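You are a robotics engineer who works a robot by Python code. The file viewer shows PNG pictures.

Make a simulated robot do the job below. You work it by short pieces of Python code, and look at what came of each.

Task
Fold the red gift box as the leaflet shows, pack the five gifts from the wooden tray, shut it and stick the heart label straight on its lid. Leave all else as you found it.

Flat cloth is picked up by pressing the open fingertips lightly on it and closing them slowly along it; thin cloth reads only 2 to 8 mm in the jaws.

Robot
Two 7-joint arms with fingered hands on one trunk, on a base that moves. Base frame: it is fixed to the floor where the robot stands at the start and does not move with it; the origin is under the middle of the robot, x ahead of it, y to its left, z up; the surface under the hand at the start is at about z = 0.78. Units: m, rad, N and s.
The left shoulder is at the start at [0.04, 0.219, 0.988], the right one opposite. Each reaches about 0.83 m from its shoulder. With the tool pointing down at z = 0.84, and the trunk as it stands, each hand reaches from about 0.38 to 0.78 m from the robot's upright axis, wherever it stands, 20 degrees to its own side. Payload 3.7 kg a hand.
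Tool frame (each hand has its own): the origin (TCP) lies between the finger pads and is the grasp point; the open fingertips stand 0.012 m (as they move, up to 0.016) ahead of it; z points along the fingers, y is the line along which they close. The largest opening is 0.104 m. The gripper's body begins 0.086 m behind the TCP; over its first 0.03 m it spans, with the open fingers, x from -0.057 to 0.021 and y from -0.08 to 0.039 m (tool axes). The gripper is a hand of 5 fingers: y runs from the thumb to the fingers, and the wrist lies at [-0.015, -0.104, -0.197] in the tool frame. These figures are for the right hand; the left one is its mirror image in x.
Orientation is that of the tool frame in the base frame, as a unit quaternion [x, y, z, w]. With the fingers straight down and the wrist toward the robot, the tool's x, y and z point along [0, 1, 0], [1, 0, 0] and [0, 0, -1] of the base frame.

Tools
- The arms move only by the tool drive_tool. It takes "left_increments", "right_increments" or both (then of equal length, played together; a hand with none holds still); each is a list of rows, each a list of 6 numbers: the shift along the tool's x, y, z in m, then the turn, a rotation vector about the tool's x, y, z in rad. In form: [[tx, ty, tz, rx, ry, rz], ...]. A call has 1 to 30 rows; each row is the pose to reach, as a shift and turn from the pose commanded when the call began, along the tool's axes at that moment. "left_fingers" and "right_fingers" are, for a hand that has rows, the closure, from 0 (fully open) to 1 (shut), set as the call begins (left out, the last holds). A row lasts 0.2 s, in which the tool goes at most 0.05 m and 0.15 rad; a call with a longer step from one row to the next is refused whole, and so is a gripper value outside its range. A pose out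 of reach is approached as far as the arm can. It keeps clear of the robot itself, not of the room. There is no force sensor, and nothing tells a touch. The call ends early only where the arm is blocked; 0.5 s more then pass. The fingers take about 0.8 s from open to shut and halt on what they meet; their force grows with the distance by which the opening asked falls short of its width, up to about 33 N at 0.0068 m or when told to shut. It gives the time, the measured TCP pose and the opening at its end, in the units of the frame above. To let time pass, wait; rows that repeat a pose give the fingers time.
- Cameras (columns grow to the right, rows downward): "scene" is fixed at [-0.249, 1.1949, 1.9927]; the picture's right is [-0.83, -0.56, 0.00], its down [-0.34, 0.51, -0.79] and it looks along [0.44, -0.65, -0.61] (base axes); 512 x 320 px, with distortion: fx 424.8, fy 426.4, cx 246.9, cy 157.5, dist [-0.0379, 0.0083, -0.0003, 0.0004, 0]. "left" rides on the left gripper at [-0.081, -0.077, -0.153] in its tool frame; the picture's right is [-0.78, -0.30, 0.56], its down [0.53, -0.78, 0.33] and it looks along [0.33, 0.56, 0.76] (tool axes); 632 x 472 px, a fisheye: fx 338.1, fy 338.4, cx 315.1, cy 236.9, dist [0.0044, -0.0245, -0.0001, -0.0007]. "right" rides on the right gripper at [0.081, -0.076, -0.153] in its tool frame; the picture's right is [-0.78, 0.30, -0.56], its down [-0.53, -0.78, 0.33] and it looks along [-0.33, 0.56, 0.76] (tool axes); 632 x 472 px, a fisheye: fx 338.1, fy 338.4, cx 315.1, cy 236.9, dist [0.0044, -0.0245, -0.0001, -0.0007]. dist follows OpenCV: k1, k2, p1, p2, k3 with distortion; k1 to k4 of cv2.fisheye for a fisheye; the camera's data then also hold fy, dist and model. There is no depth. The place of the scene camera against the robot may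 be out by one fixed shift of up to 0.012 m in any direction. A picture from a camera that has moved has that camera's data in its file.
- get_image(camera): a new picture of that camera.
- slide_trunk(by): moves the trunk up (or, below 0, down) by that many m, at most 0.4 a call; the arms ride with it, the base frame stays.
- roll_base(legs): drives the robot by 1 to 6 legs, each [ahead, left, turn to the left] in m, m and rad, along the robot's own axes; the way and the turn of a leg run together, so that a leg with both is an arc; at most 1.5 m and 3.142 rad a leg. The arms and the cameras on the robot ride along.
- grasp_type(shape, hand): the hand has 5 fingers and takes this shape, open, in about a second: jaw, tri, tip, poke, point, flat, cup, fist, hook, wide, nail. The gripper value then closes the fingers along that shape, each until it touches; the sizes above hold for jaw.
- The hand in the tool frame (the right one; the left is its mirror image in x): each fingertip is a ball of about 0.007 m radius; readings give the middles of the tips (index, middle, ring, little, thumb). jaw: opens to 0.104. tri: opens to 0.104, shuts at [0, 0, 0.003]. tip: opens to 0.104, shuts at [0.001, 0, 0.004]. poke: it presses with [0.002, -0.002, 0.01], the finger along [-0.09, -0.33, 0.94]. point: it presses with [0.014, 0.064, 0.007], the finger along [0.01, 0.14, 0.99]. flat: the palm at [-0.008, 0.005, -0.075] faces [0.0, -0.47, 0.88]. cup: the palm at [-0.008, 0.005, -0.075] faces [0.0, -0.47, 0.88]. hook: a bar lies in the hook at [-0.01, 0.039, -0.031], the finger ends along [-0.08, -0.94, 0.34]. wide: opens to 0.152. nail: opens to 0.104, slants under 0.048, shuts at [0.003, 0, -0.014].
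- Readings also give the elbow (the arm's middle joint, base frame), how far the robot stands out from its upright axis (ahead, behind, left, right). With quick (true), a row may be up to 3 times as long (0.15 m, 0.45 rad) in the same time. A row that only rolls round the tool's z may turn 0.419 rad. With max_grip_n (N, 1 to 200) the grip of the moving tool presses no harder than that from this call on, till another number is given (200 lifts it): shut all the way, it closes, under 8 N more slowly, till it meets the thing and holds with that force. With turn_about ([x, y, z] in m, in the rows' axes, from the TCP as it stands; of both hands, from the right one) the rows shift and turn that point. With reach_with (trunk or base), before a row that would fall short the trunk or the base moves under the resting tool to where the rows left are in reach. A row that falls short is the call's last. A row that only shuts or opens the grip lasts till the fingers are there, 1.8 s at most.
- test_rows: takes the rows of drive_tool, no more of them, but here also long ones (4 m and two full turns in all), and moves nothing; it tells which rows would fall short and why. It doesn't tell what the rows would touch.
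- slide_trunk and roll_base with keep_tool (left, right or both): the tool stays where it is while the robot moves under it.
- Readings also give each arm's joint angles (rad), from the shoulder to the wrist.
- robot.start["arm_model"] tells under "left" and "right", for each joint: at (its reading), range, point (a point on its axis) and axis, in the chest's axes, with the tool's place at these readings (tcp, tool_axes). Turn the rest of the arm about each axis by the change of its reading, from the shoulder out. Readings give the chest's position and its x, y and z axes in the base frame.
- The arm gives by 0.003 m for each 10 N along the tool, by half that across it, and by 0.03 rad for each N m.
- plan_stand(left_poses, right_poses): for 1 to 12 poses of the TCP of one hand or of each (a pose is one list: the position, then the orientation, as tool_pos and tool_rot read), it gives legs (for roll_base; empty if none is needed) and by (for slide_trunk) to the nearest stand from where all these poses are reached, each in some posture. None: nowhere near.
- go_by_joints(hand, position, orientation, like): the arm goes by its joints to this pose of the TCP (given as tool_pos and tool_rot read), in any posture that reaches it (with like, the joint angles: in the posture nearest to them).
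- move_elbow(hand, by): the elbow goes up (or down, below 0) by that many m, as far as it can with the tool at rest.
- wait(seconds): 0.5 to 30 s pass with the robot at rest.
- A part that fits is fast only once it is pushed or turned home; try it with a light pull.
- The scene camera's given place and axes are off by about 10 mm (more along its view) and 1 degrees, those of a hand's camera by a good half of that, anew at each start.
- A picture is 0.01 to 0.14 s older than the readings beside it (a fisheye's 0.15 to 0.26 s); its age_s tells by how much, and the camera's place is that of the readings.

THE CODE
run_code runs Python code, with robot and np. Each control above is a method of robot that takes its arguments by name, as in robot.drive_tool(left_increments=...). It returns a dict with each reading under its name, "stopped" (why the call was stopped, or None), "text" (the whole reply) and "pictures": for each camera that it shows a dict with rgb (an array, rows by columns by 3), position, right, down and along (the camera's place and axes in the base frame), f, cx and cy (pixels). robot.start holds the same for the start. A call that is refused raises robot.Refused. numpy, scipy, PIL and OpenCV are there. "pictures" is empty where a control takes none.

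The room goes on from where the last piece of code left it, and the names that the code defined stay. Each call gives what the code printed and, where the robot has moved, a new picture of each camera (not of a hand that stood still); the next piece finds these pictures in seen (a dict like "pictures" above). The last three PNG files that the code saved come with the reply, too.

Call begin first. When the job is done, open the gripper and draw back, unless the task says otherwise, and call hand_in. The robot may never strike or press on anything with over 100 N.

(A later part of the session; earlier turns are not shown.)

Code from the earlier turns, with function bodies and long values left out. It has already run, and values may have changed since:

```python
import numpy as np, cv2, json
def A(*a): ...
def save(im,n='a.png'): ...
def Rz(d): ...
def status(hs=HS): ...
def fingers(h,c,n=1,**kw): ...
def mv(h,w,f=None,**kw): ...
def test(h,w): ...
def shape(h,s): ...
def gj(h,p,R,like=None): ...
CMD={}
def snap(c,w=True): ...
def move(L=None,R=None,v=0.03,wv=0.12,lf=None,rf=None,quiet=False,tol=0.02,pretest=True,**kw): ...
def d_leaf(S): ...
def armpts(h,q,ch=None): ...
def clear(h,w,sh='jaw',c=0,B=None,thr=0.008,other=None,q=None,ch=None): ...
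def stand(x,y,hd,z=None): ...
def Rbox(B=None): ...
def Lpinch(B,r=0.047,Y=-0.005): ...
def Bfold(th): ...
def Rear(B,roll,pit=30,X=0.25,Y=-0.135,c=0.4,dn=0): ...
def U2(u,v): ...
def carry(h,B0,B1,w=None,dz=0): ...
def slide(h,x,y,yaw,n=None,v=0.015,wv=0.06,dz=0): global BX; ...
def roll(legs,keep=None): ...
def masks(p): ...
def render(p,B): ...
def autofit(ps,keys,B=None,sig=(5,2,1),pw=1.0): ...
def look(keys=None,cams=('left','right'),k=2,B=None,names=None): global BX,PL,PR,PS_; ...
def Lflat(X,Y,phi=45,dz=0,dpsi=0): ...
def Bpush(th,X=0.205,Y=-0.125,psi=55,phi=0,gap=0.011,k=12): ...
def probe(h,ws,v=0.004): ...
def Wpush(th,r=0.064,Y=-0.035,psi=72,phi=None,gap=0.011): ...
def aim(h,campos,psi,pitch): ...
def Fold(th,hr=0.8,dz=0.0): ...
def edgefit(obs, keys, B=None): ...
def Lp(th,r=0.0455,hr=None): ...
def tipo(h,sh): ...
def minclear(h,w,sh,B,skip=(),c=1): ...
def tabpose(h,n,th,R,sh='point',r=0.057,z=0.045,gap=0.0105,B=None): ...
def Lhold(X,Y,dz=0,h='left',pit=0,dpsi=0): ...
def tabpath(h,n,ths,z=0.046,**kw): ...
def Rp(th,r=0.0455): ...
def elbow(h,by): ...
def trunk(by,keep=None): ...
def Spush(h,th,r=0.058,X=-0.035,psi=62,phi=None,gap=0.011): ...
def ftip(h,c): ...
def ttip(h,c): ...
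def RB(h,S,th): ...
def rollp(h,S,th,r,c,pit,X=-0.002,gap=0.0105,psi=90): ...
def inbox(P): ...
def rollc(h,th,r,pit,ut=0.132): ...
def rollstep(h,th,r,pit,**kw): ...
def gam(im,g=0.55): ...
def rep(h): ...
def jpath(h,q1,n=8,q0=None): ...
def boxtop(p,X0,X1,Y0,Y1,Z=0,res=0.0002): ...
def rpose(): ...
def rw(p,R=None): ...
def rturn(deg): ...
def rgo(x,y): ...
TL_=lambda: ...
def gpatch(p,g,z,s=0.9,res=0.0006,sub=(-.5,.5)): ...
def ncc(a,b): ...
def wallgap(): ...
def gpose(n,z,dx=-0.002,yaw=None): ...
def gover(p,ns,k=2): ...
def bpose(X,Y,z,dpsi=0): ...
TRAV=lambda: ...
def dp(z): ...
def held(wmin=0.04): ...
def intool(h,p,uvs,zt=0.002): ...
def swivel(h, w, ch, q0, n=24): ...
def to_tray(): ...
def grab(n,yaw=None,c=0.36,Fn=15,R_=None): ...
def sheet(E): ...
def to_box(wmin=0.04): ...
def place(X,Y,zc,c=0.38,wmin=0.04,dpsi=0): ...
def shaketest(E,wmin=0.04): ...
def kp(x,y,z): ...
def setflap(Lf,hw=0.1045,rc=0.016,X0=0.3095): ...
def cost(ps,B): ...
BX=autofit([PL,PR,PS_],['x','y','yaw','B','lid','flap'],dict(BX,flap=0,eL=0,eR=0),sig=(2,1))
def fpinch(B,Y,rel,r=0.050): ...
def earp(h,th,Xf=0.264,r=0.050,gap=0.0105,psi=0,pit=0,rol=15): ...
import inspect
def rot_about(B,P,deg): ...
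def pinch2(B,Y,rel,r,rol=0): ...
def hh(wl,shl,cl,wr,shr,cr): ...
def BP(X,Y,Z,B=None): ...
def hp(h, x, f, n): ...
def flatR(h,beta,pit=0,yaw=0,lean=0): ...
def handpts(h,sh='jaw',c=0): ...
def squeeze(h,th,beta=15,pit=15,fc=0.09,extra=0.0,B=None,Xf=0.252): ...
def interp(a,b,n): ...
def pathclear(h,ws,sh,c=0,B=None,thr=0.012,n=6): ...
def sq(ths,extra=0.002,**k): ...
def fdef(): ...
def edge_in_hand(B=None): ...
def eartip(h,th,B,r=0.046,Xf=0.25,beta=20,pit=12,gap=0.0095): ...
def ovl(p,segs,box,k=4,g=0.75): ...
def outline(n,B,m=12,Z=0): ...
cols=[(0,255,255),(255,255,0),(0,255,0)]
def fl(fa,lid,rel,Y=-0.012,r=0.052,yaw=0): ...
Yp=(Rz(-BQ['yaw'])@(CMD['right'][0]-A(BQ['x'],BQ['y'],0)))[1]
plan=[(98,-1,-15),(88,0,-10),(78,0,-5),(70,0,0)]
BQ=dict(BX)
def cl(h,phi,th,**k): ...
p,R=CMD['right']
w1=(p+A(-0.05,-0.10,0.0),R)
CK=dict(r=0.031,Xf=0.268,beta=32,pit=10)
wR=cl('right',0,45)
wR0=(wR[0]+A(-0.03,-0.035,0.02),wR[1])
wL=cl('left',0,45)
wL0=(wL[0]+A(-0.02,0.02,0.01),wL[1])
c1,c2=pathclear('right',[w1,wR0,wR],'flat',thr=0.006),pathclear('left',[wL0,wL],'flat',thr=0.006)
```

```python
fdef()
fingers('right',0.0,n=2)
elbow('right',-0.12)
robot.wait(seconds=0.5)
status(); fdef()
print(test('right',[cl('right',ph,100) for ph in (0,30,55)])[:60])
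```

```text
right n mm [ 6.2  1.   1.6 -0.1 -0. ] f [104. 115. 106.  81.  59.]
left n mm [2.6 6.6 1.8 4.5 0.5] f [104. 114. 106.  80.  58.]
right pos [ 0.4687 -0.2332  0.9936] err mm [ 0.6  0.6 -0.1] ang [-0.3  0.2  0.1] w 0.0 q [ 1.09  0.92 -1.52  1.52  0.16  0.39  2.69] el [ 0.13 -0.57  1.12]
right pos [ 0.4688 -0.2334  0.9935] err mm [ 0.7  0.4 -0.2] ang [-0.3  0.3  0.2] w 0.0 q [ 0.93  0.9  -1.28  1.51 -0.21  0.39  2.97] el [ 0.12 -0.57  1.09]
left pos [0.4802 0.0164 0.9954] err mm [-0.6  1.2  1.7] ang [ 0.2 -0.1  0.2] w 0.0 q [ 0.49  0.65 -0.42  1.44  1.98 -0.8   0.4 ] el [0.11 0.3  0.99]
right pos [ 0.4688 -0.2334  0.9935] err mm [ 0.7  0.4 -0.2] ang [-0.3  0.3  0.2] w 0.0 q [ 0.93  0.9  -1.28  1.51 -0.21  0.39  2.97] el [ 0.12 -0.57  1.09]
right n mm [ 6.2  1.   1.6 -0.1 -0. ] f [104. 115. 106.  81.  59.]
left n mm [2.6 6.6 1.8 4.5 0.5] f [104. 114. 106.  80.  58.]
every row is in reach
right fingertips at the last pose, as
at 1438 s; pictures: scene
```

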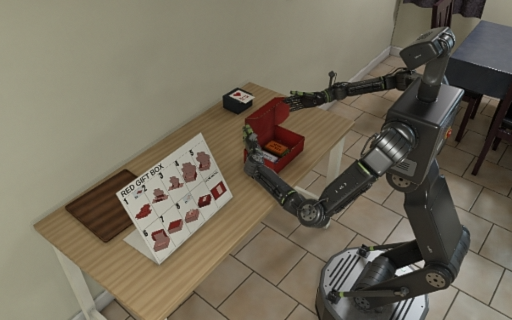

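```python
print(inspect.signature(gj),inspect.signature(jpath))
elbow('right',0.04)
wfree=(wR[0]+A(-0.09,-0.13,0.10),wR[1])
mv('right',[wR0,wfree],v=0.03)
r=gj('right',wfree[0],wfree[1],like=[0.2,0.8,-0.2,1.9,1.6,-0.7,0.8]) if 'p' in inspect.signature(gj).parameters else gj('right',wfree,like=[0.2,0.8,-0.2,1.9,1.6,-0.7,0.8])
status()
```

```text
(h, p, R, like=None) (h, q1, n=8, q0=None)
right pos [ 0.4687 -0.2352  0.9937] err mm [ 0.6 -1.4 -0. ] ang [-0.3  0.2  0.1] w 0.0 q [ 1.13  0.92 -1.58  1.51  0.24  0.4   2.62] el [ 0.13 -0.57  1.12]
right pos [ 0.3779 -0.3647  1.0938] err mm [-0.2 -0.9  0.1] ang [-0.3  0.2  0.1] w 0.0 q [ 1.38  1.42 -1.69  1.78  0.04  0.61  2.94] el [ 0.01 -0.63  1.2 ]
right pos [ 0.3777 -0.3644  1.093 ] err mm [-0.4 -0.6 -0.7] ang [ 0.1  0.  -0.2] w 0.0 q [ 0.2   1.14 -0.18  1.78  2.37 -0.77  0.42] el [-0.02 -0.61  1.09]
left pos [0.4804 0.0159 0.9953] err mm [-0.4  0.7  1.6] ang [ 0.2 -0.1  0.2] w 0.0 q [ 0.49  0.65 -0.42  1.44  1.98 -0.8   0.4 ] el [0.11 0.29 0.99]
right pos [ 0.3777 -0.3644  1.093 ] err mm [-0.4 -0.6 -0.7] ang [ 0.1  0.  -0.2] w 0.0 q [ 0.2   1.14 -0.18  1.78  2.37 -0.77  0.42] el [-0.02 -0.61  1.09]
at 1444 s; pictures: scene, right
```

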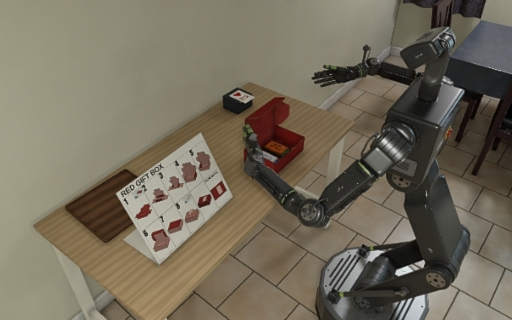

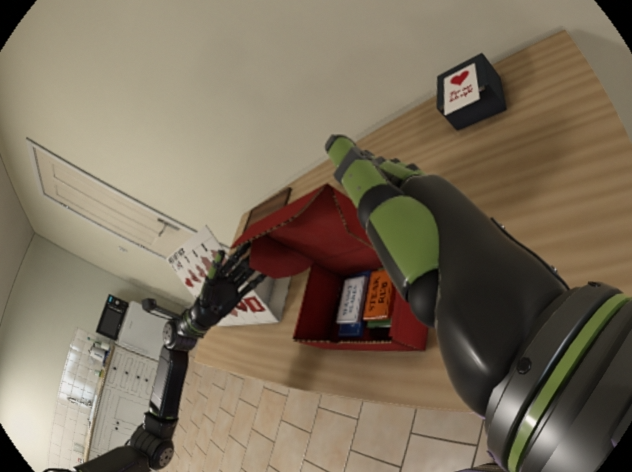

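```python
BQ=dict(BX,x=0.512,y=-0.1108,yaw=-3.2,lid=0)
mv('right',[wR0,cl('right',0,45)],v=0.025)
seq=[(0,60),(0,74),(0,85),(0,95),(0,101)]
move(L=[cl('left',*a) for a in seq],R=[cl('right',*a) for a in seq],v=0.004)
seq=[(ph,101) for ph in range(3,22,3)]
move(L=[cl('left',*a) for a in seq],R=[cl('right',*a) for a in seq],v=0.005)
fdef()
BX.update(lid=20,eL=97,eR=97)
look(keys=['x','y','yaw','lid','flap'])
edge_in_hand()
```

```text
right pos [ 0.4678 -0.231   0.9942] err mm [0.1 2.2 0.5] ang [-0.1 -0.   0.1] w 0.0 q [ 0.52  0.68 -0.58  1.51  2.01 -0.63  0.43] el [ 0.08 -0.52  1.  ]
left pos [ 0.4628 -0.0073  0.9954] err mm [-0.4  1.2  1.4] ang [0.1 0.  0.3] w 0.0 q [ 0.45  0.65 -0.45  1.54  1.93 -0.73  0.46] el [0.11 0.3  0.99]
right pos [ 0.4529 -0.2065  0.9947] err mm [0.8 0.6 0.7] ang [-0.1 -0.  -0.1] w 0.0957 q [ 0.51  0.71 -0.65  1.61  1.96 -0.52  0.51] el [ 0.08 -0.52  1.01]
left pos [ 0.4248 -0.006   0.9762] err mm [-0.3  0.3  0.5] ang [ 0.1 -0.1  0.2] w 0.0 q [ 0.31  0.7  -0.43  1.66  1.96 -0.68  0.42] el [0.07 0.31 0.98]
right pos [ 0.4134 -0.205   0.9762] err mm [-0.6 -0.1  0.5] ang [-0.1 -0.1 -0.1] w 0.0957 q [ 0.38  0.75 -0.63  1.73  1.96 -0.47  0.48] el [ 0.05 -0.54  1.  ]
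right n mm [ 1.3  3.1  1.6 -0.1 -0. ] f [104. 114. 106.  81.  59.]
left n mm [2.3 2.7 1.8 5.  0.5] f [104. 115. 106.  79.  58.]
fit x=0.5094 y=-0.1109 yaw=-2.7(0.2) lid=11.7(0.2) flap=112.4(1.1)
right edge(x,f,n) [array([-50.7, 116.5,  16.6]), array([ 0.1, 98.9, 21.7])]  tips(Xf,r,Z) [[286.0, 48.0, -13.0], [262.0, 48.0, -9.0], [244.0, 61.0, -18.0]]
left edge(x,f,n) [array([-50.5, 115.6,  19.1]), array([ 0.2, 97.9, 24.4])]  tips(Xf,r,Z) [[286.0, 47.0, -14.0], [261.0, 47.0, -9.0], [244.0, 59.0, -19.0]]
at 1452 s; pictures: scene, right, left, a.png, b.png
```

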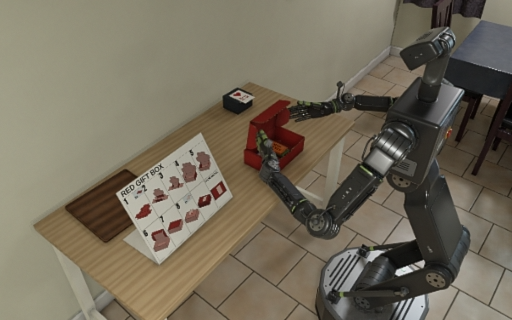

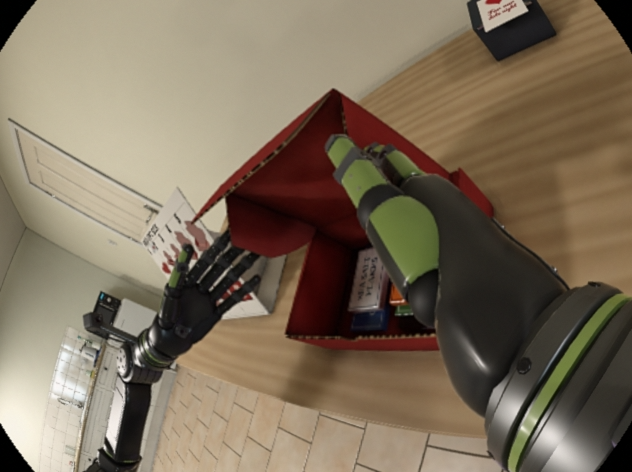

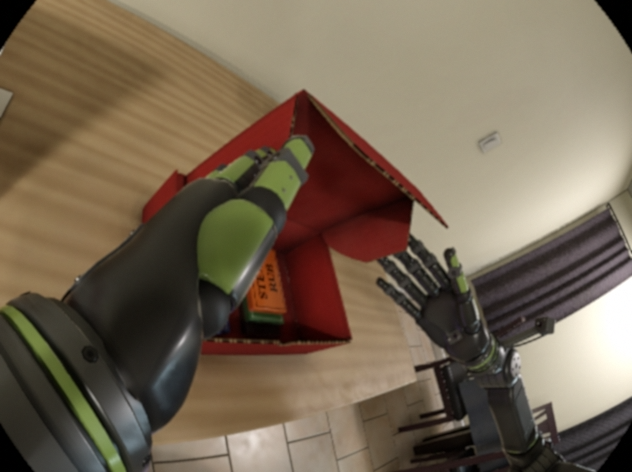

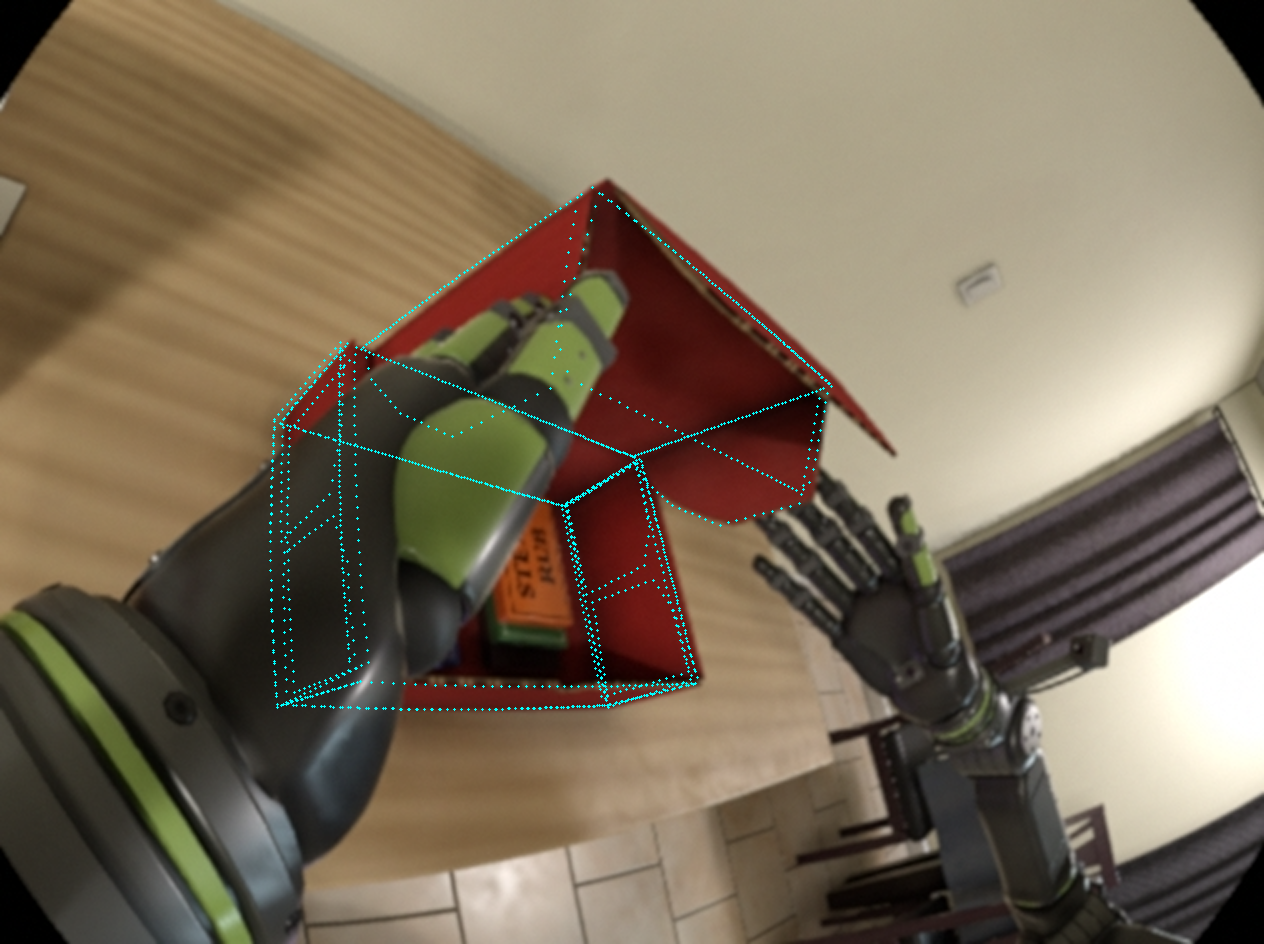

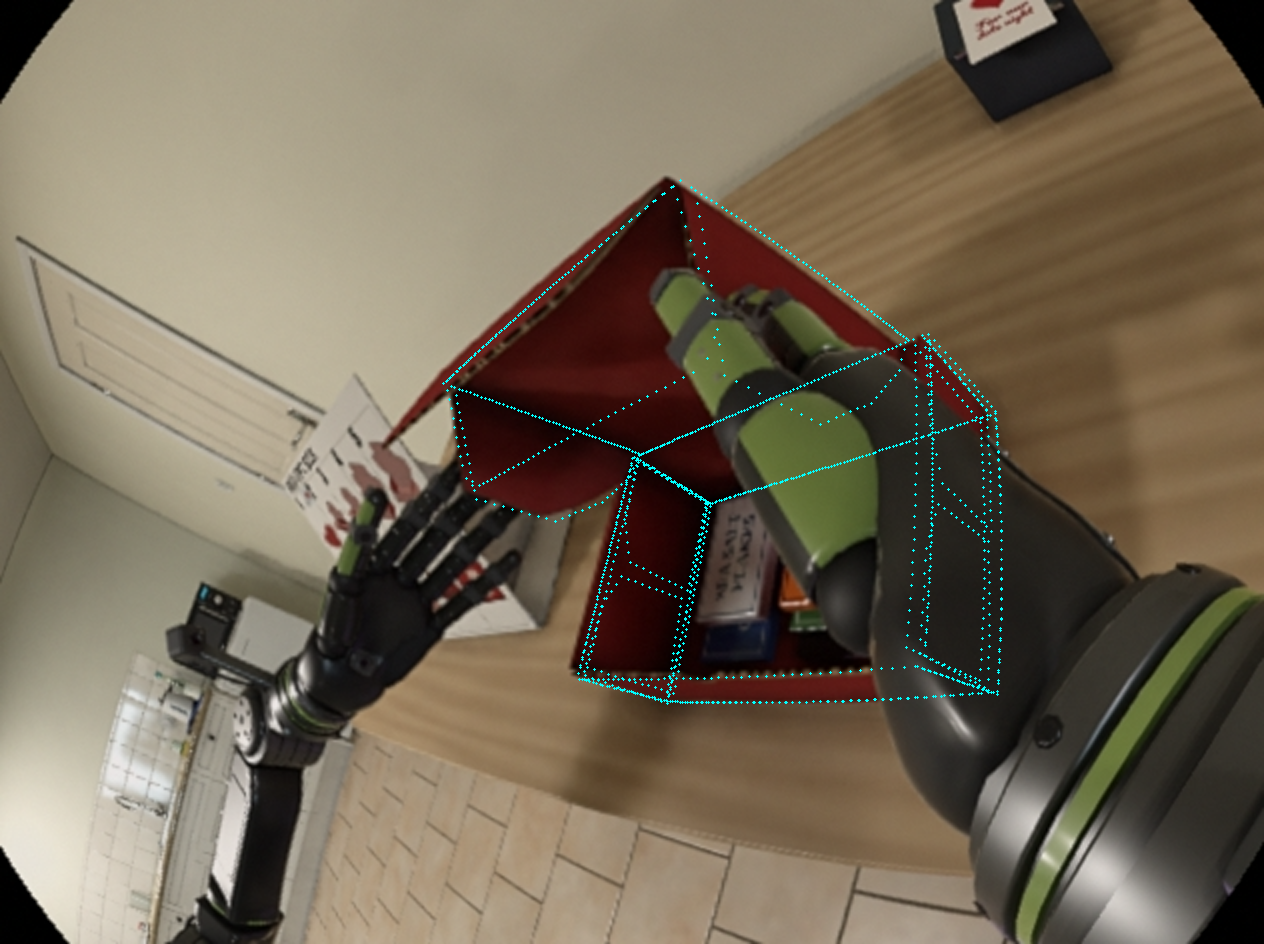

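```python
BX.update(flap=68)
BQ=dict(BX,lid=0)
Rb=Rz(BX['yaw'])
def cl2(h,phi,delta,r=0.013,Xf=0.280,beta=38,pit=10,dz=0,B=None):
    w=eartip(h,90,dict(B or BQ,lid=phi),r=r,Xf=Xf,beta=beta,pit=pit)
    sg=1 if h=='left' else -1
    return (w[0]+Rz(BQ['yaw'])@A(0,-sg*delta,dz),w[1])
move(L=[cl('left',12,101,r=0.045),cl('left',5,85,r=0.045),cl('left',3,58,r=0.045)],R=[cl('right',12,101,r=0.045),cl('right',5,85,r=0.045),cl('right',3,58,r=0.045)],v=0.006)
move(L=[cl2('left',3,-0.016)],R=[cl2('right',3,-0.016)],v=0.008)
BX.update(lid=3,eL=74,eR=74)
look(keys=['x','y','yaw','lid'])
edge_in_hand()
print(test('right',[cl2('right',ph,0.008) for ph in (0,30,60)])[:30],test('left',[cl2('left',ph,0.008) for ph in (0,30,60)])[:30])
for ph in (0,30,50,60): print(ph,clear('left',cl2('left',ph,0.008),'flat',0,B=dict(BQ,lid=ph,eL=97),thr=0.006))
```

```text
left pos [0.4549 0.0201 0.9929] err mm [0.5 0.3 0.7] ang [-0.1 -0.1 -0. ] w 0.0 q [ 0.4   0.7  -0.4   1.55  2.   -0.77  0.41] el [0.09 0.31 0.99]
right pos [ 0.4438 -0.2354  0.9917] err mm [ 1.6  0.4 -0.5] ang [-0.   0.1  0. ] w 0.0957 q [ 0.45  0.74 -0.57  1.61  2.03 -0.6   0.44] el [ 0.06 -0.53  1.  ]
left pos [0.4748 0.0235 1.0073] err mm [1.4 0.  2.4] ang [ 0.3 -0.1  0.2] w 0.0 q [ 0.54  0.65 -0.41  1.38  2.04 -0.95  0.34] el [0.12 0.29 1.01]
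right pos [ 0.4618 -0.2405  1.0063] err mm [1.  0.7 1.4] ang [ 0.1  0.2 -0. ] w 0.0957 q [ 0.57  0.68 -0.56  1.44  2.09 -0.8   0.37] el [ 0.1  -0.52  1.01]
fit x=0.5112 y=-0.1121 yaw=-3.5(0.1) lid=0.3(0.2)
right edge(x,f,n) [array([-70.3,  89.5,  33.3]), array([-17. ,  80.5,  33.1])]  tips(Xf,r,Z) [[303.0, 30.0, -20.0], [279.0, 24.0, -17.0], [260.0, 36.0, -22.0]]
left edge(x,f,n) [array([-71. ,  94. ,  34.7]), array([-17.7,  85.2,  34.2])]  tips(Xf,r,Z) [[305.0, 35.0, -23.0], [281.0, 28.0, -21.0], [262.0, 40.0, -26.0]]
every row is in reach
right fi every row is in reach
left fin
0 i-eL:2 m-eL:-6 r-eL:3
30 i-lid:1 i-flap:5 i-eL:-2 m-eL:-6 r-eL:4
50 i-lid:-2 i-eL:-3 m-eL:-6 r-eL:5
60 i-lid:-1 i-eL:-1 m-eL:-6 r-eL:5
at 1457 s; pictures: scene, right, left, a.png, b.png
```

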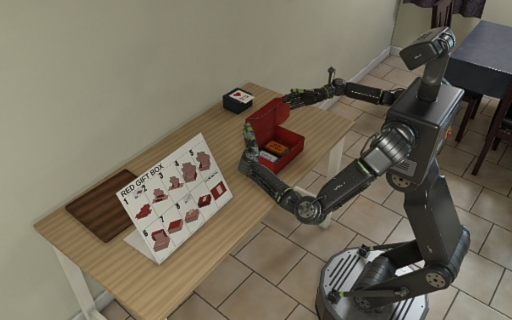

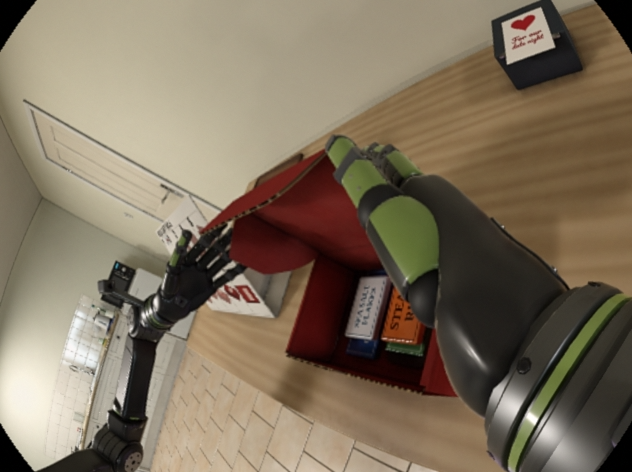

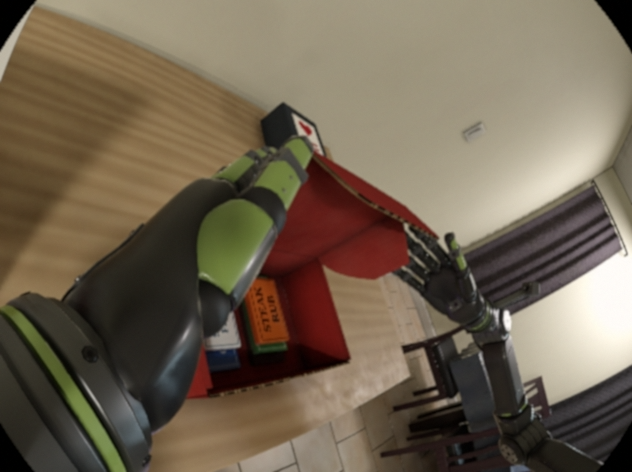

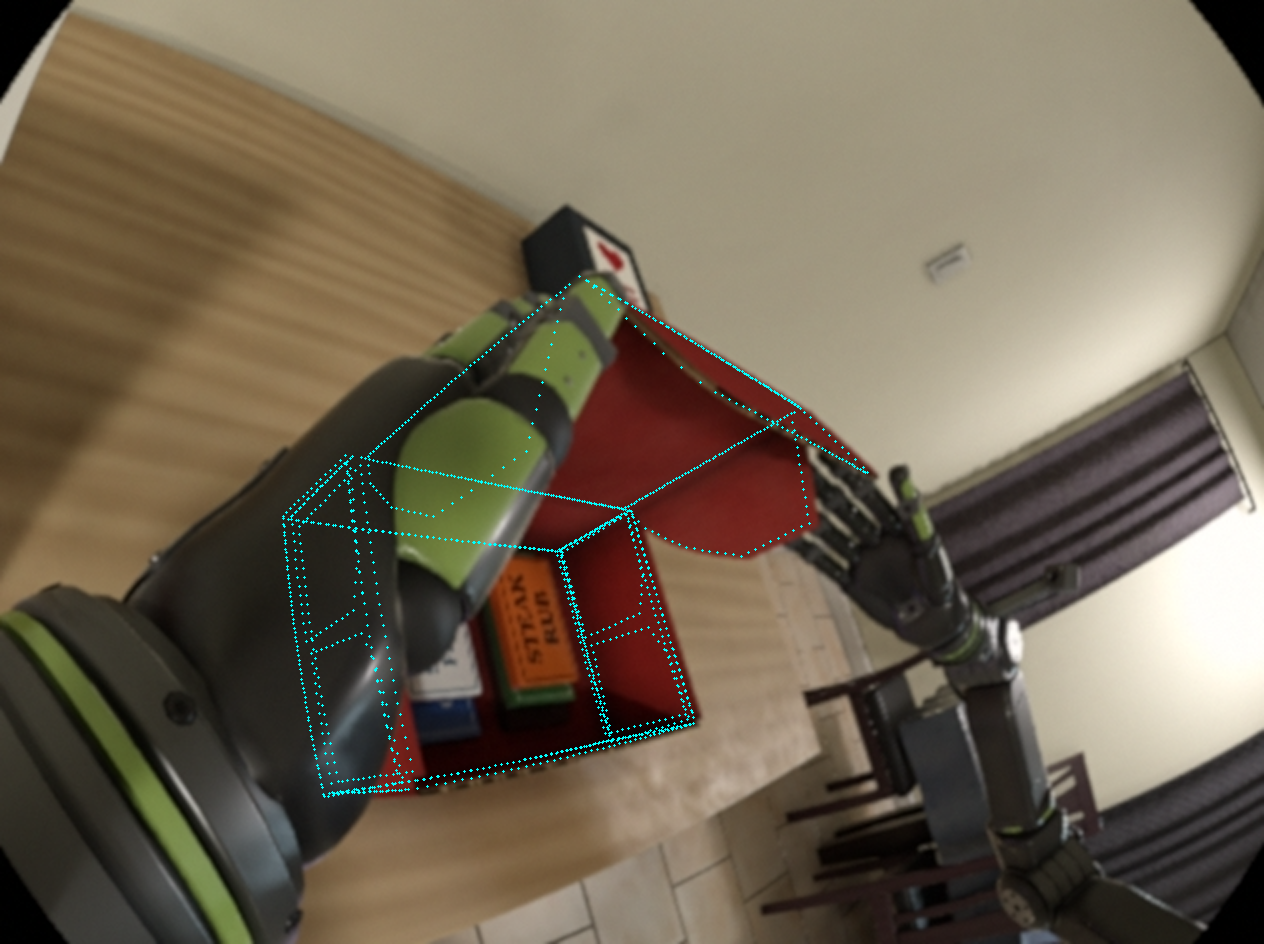

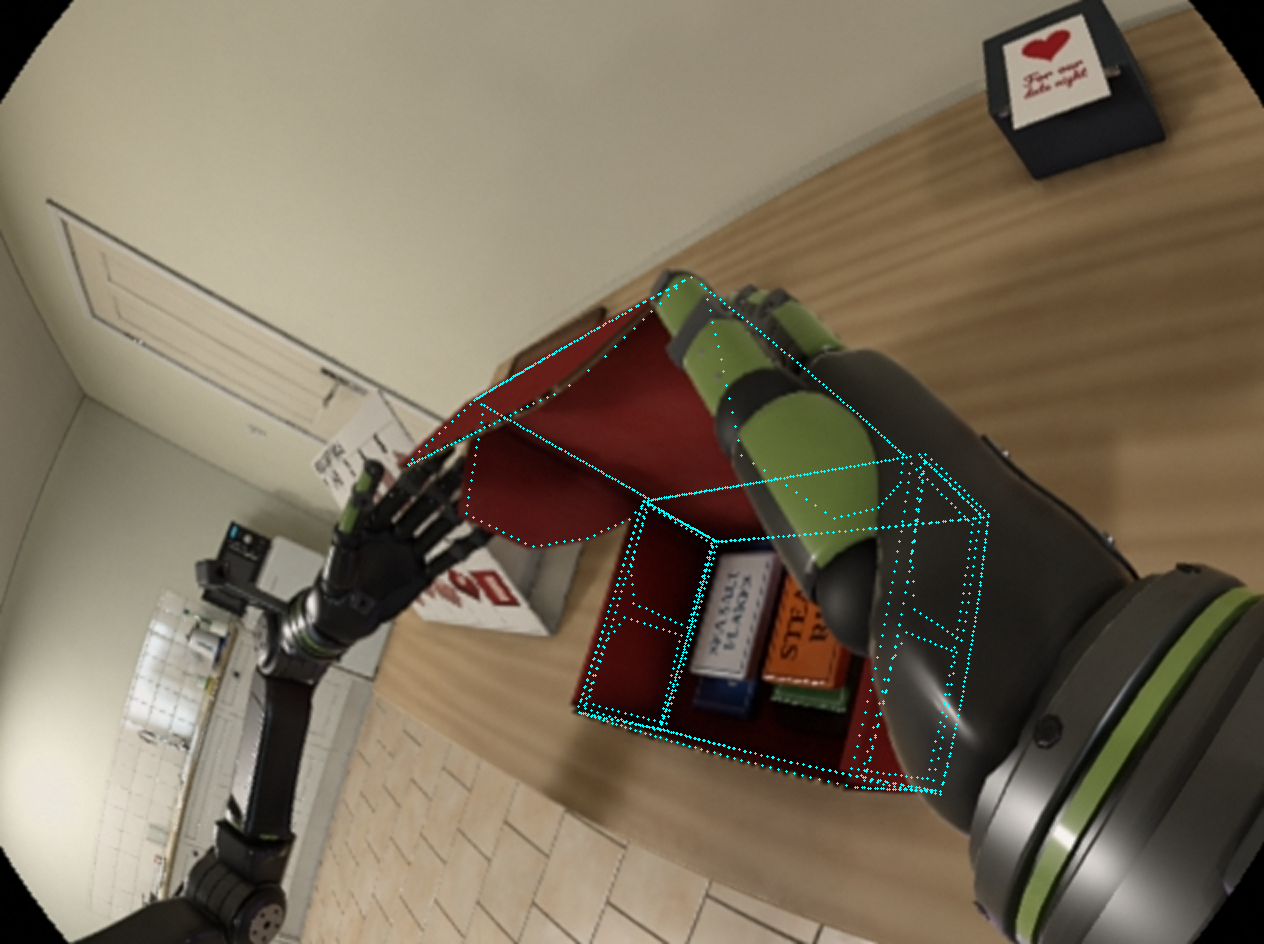

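```python
BQ=dict(BX,x=0.5115,y=-0.1113,yaw=-3.3,lid=0)
seq=[(0.5,-0.008),(0.5,0.0),(0.5,0.0085)]
move(L=[cl2('left',*a) for a in seq],R=[cl2('right',*a) for a in seq],v=0.003)
fdef()
move(L=[cl2('left',ph,0.0085,dz=-0.002) for ph in range(3,19,3)],R=[cl2('right',ph,0.0085,dz=-0.002) for ph in range(3,19,3)],v=0.004)
fdef()
BX.update(lid=17,eL=97,eR=97)
look(keys=['x','y','yaw','lid'])
edge_in_hand()
```

```text
left pos [0.4823 0.002  1.0061] err mm [1.4 3.4 0.5] ang [ 0.2 -0.   0.9] w 0.0 q [ 0.58  0.61 -0.45  1.37  2.   -0.92  0.37] el [0.14 0.28 1.  ]
right pos [ 0.4701 -0.2184  1.0054] err mm [ 1.7 -1.4 -0.2] ang [-0.   0.4 -0.7] w 0.0001 q [ 0.6   0.65 -0.6   1.46  2.03 -0.74  0.42] el [ 0.11 -0.51  1.01]
right n mm [ 0.2 -3.9  1.6 -0.1 -0. ] f [104. 116. 106.  81.  59.]
left n mm [ 2.3 -1.5  1.8  5.   0.5] f [104. 117. 106.  79.  58.]
left pos [0.4463 0.0046 0.9964] err mm [2.  3.9 2.1] ang [ 0.3 -0.5  1.1] w 0.0 q [ 0.45  0.68 -0.43  1.52  2.02 -0.85  0.37] el [0.1 0.3 1. ]
right pos [ 0.4352 -0.2179  0.9948] err mm [ 3.3 -3.   0.5] ang [-0.1 -0.2 -1.2] w 0.0959 q [ 0.48  0.72 -0.59  1.6   2.04 -0.65  0.42] el [ 0.07 -0.53  1.  ]
right n mm [ 2.4  1.2  1.6 -0.1 -0. ] f [103. 115. 106.  81.  59.]
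left n mm [2.3 1.9 1.8 4.4 0.5] f [104. 116. 106.  81.  58.]
fit x=0.5094 y=-0.1115 yaw=-3.5(0.2) lid=16.6(0.1)
right edge(x,f,n) [array([-79.3, 101.2,  36.7]), array([-30.1,  80.8,  45.3])]  tips(Xf,r,Z) [[301.0, 10.0, -11.0], [277.0, 9.0, -7.0], [260.0, 24.0, -17.0]]
left edge(x,f,n) [array([-80.8, 103.9,  37. ]), array([-31.5,  83.6,  45.2])]  tips(Xf,r,Z) [[305.0, 10.0, -13.0], [279.0, 10.0, -10.0], [264.0, 25.0, -19.0]]
at 1462 s; pictures: scene, right, left, a.png, b.png
```

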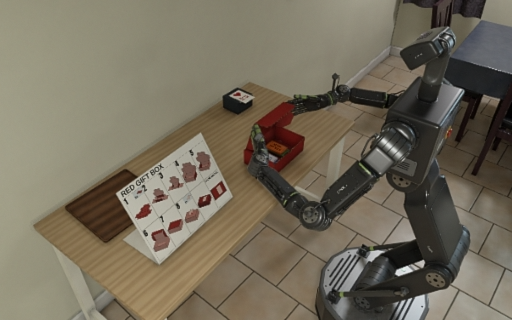

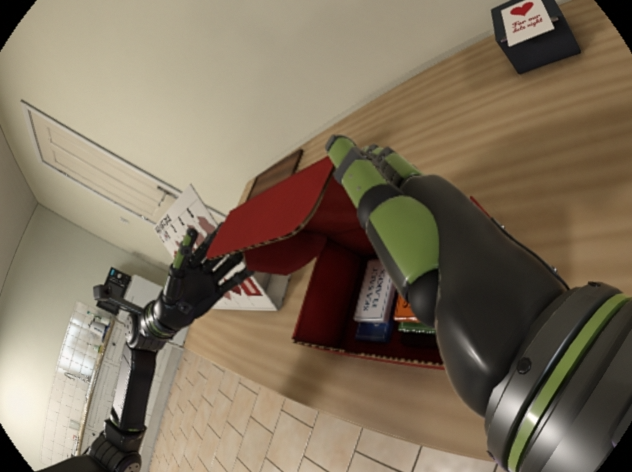

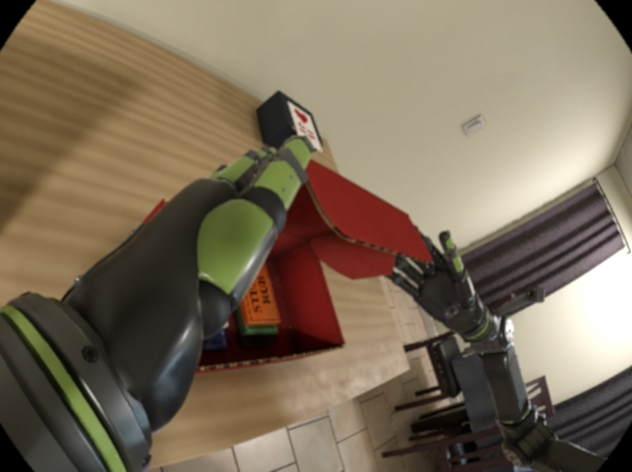

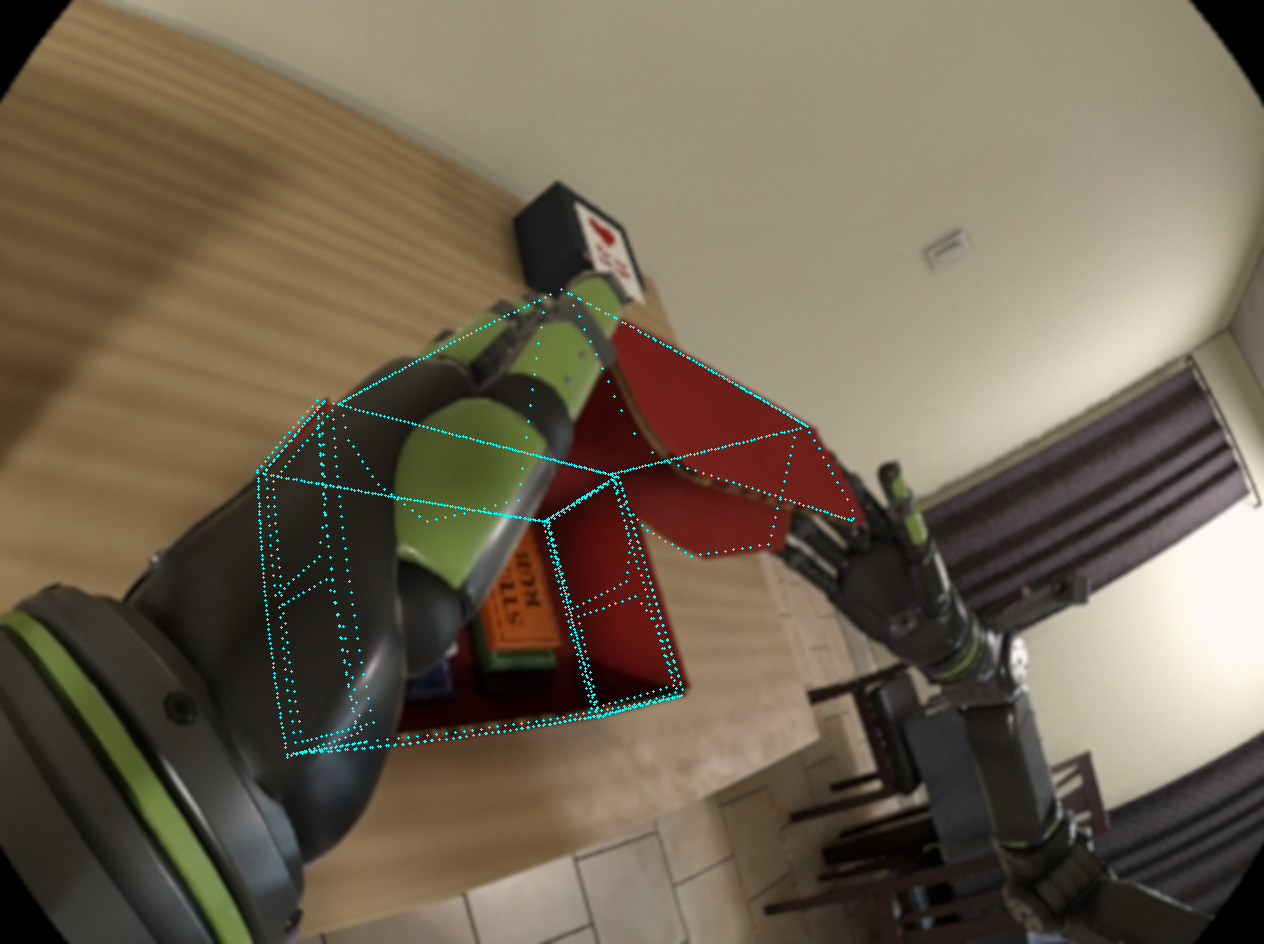

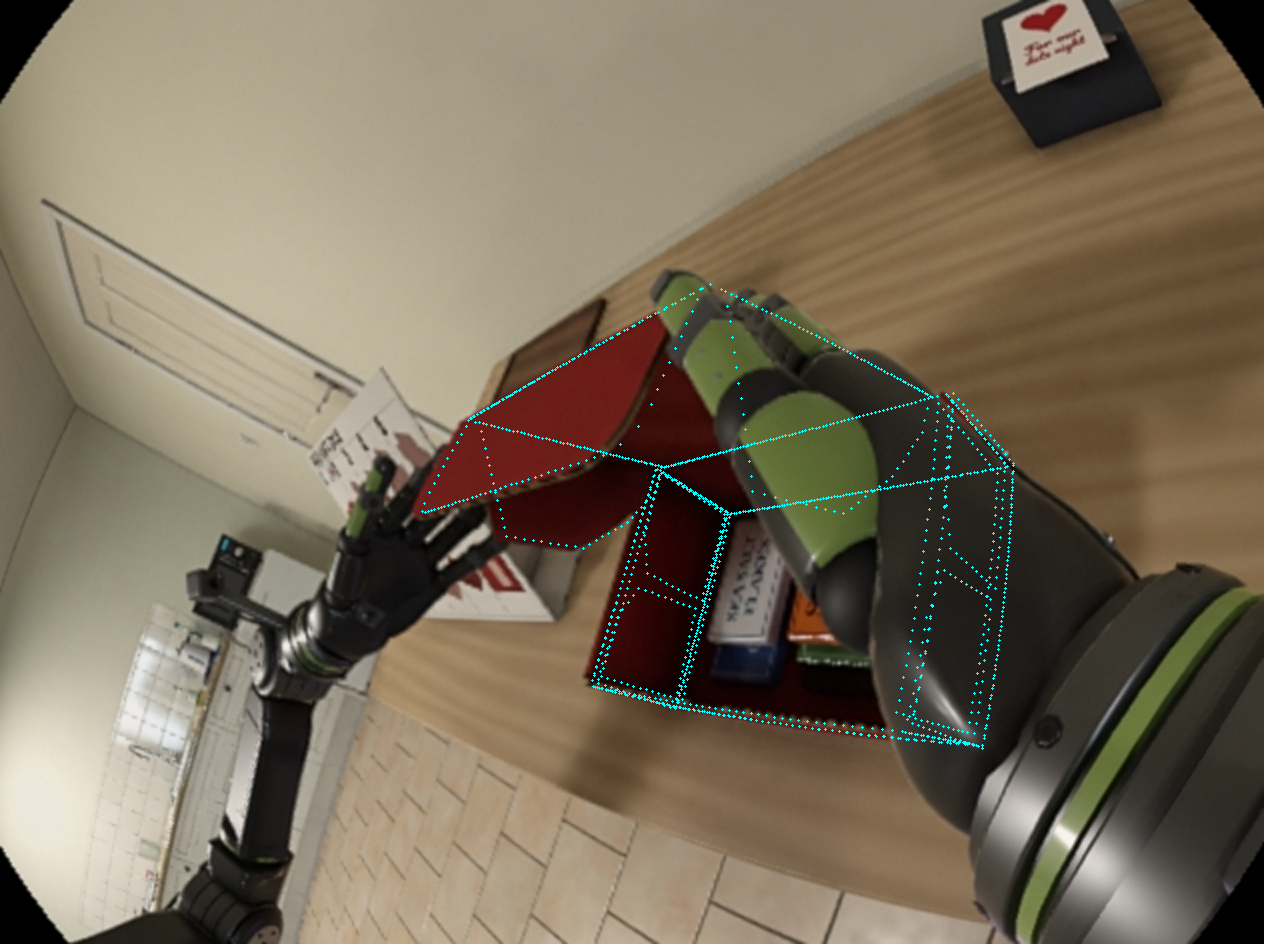

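```python
pl=snap('left');pr=snap('right')
a=ovl(pl,[(outline(n,dict(BX,eL=t,eR=t)),c) for t,c in zip((78,90,102),cols) for n in('eR',)],(290,200,430,300),k=6)
b=ovl(pr,[(outline(n,dict(BX,eL=t,eR=t)),c) for t,c in zip((78,90,102),cols) for n in('eL',)],(210,200,350,300),k=6)
save(np.hstack([a,b]),'a.png')
ps=snap('scene')
save(ovl(ps,[(outline(n,dict(BX,eL=t,eR=t)),c) for t,c in zip((78,90,102),cols) for n in('eR',)],(235,95,315,175),k=10),'b.png')
```

```text
at 1464 s; pictures: scene, a.png, b.png
```

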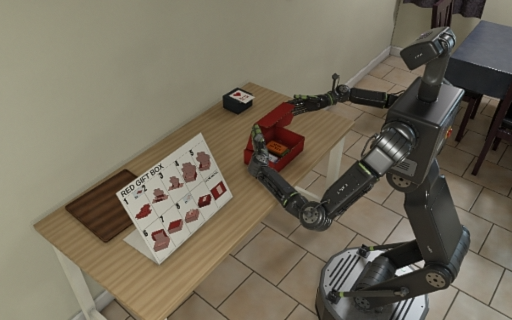

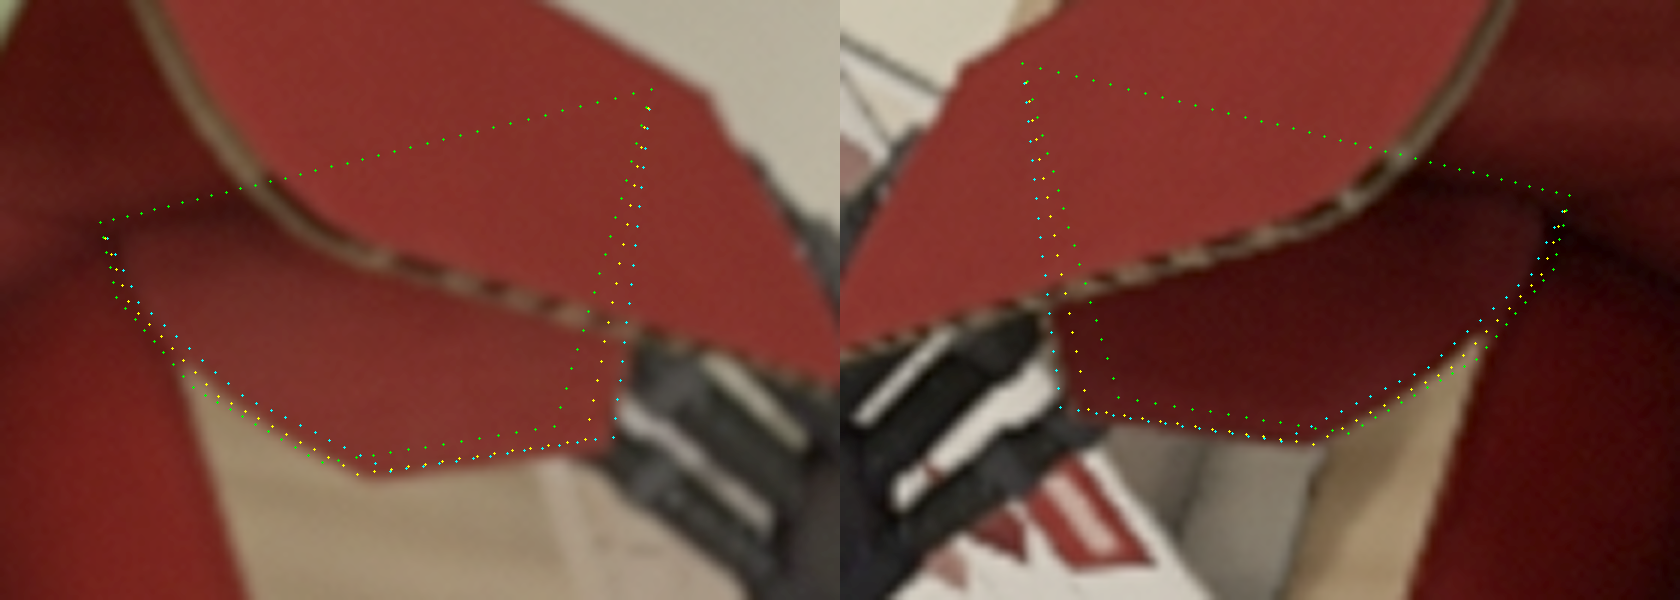

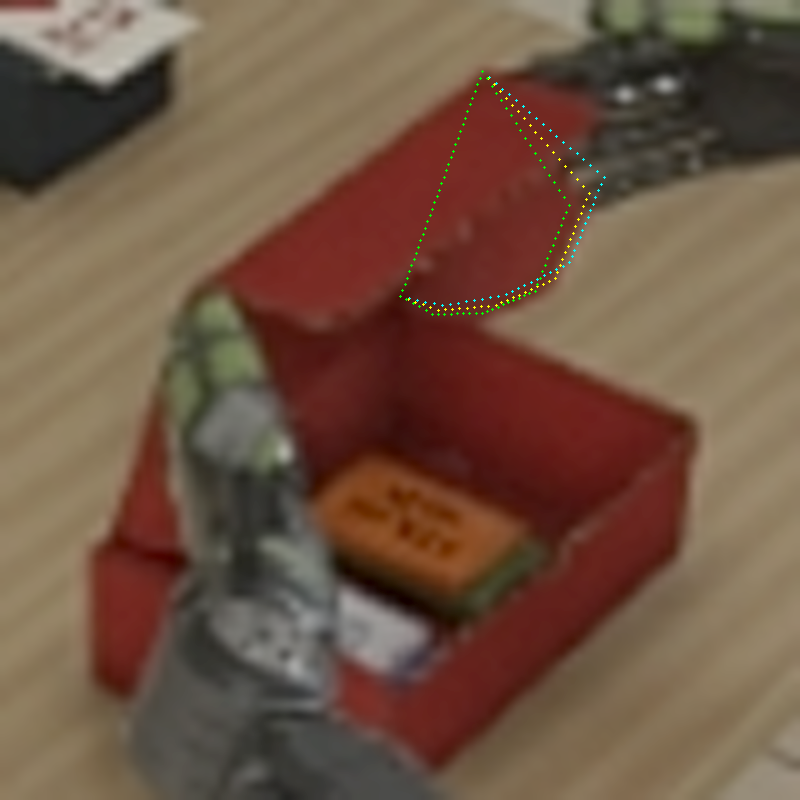

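```python
D=0.0125
move(L=[cl2('left',18,D,dz=-0.002)],R=[cl2('right',18,D,dz=-0.002)],v=0.002)
fdef()
def earcrop(angs=(78,90,102),boxL=(290,200,430,300),boxR=(210,200,350,300)):
    pl=snap('left');pr=snap('right')
    a=ovl(pl,[(outline(n,dict(BX,eL=t,eR=t)),c) for t,c in zip(angs,cols) for n in('eR',)],boxL,k=6)
    b=ovl(pr,[(outline(n,dict(BX,eL=t,eR=t)),c) for t,c in zip(angs,cols) for n in('eL',)],boxR,k=6)
    save(np.hstack([a,b]),'c.png')
look(keys=['x','y','yaw','lid'])
earcrop(); edge_in_hand()
```

```text
left pos [0.4467 0.0012 0.9973] err mm [2.6 4.5 3. ] ang [ 0.3 -0.5  1.5] w 0.0 q [ 0.45  0.67 -0.43  1.52  2.01 -0.84  0.38] el [0.1  0.3  0.99]
right pos [ 0.4341 -0.2146  0.9955] err mm [ 2.  -3.7  1.2] ang [-0.3 -0.3 -1.4] w 0.0959 q [ 0.48  0.72 -0.6   1.61  2.02 -0.64  0.43] el [ 0.07 -0.53  1.  ]
right n mm [ 2.4  1.   1.6 -0.1 -0. ] f [103. 115. 106.  81.  59.]
left n mm [ 2.3 -0.9  1.8  4.5  0.5] f [104. 115. 106.  80.  58.]
fit x=0.5096 y=-0.1113 yaw=-3.9(0.1) lid=15.7(0.2)
right edge(x,f,n) [array([-78.9, 100.1,  33.9]), array([-29.2,  80.4,  41.7])]  tips(Xf,r,Z) [[302.0, 13.0, -9.0], [278.0, 12.0, -5.0], [261.0, 26.0, -14.0]]
left edge(x,f,n) [array([-80.2, 103.1,  34.6]), array([-30.6,  83.3,  42.1])]  tips(Xf,r,Z) [[305.0, 13.0, -11.0], [279.0, 14.0, -8.0], [264.0, 27.0, -17.0]]
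at 1467 s; pictures: scene, left, a.png, b.png, c.png
```

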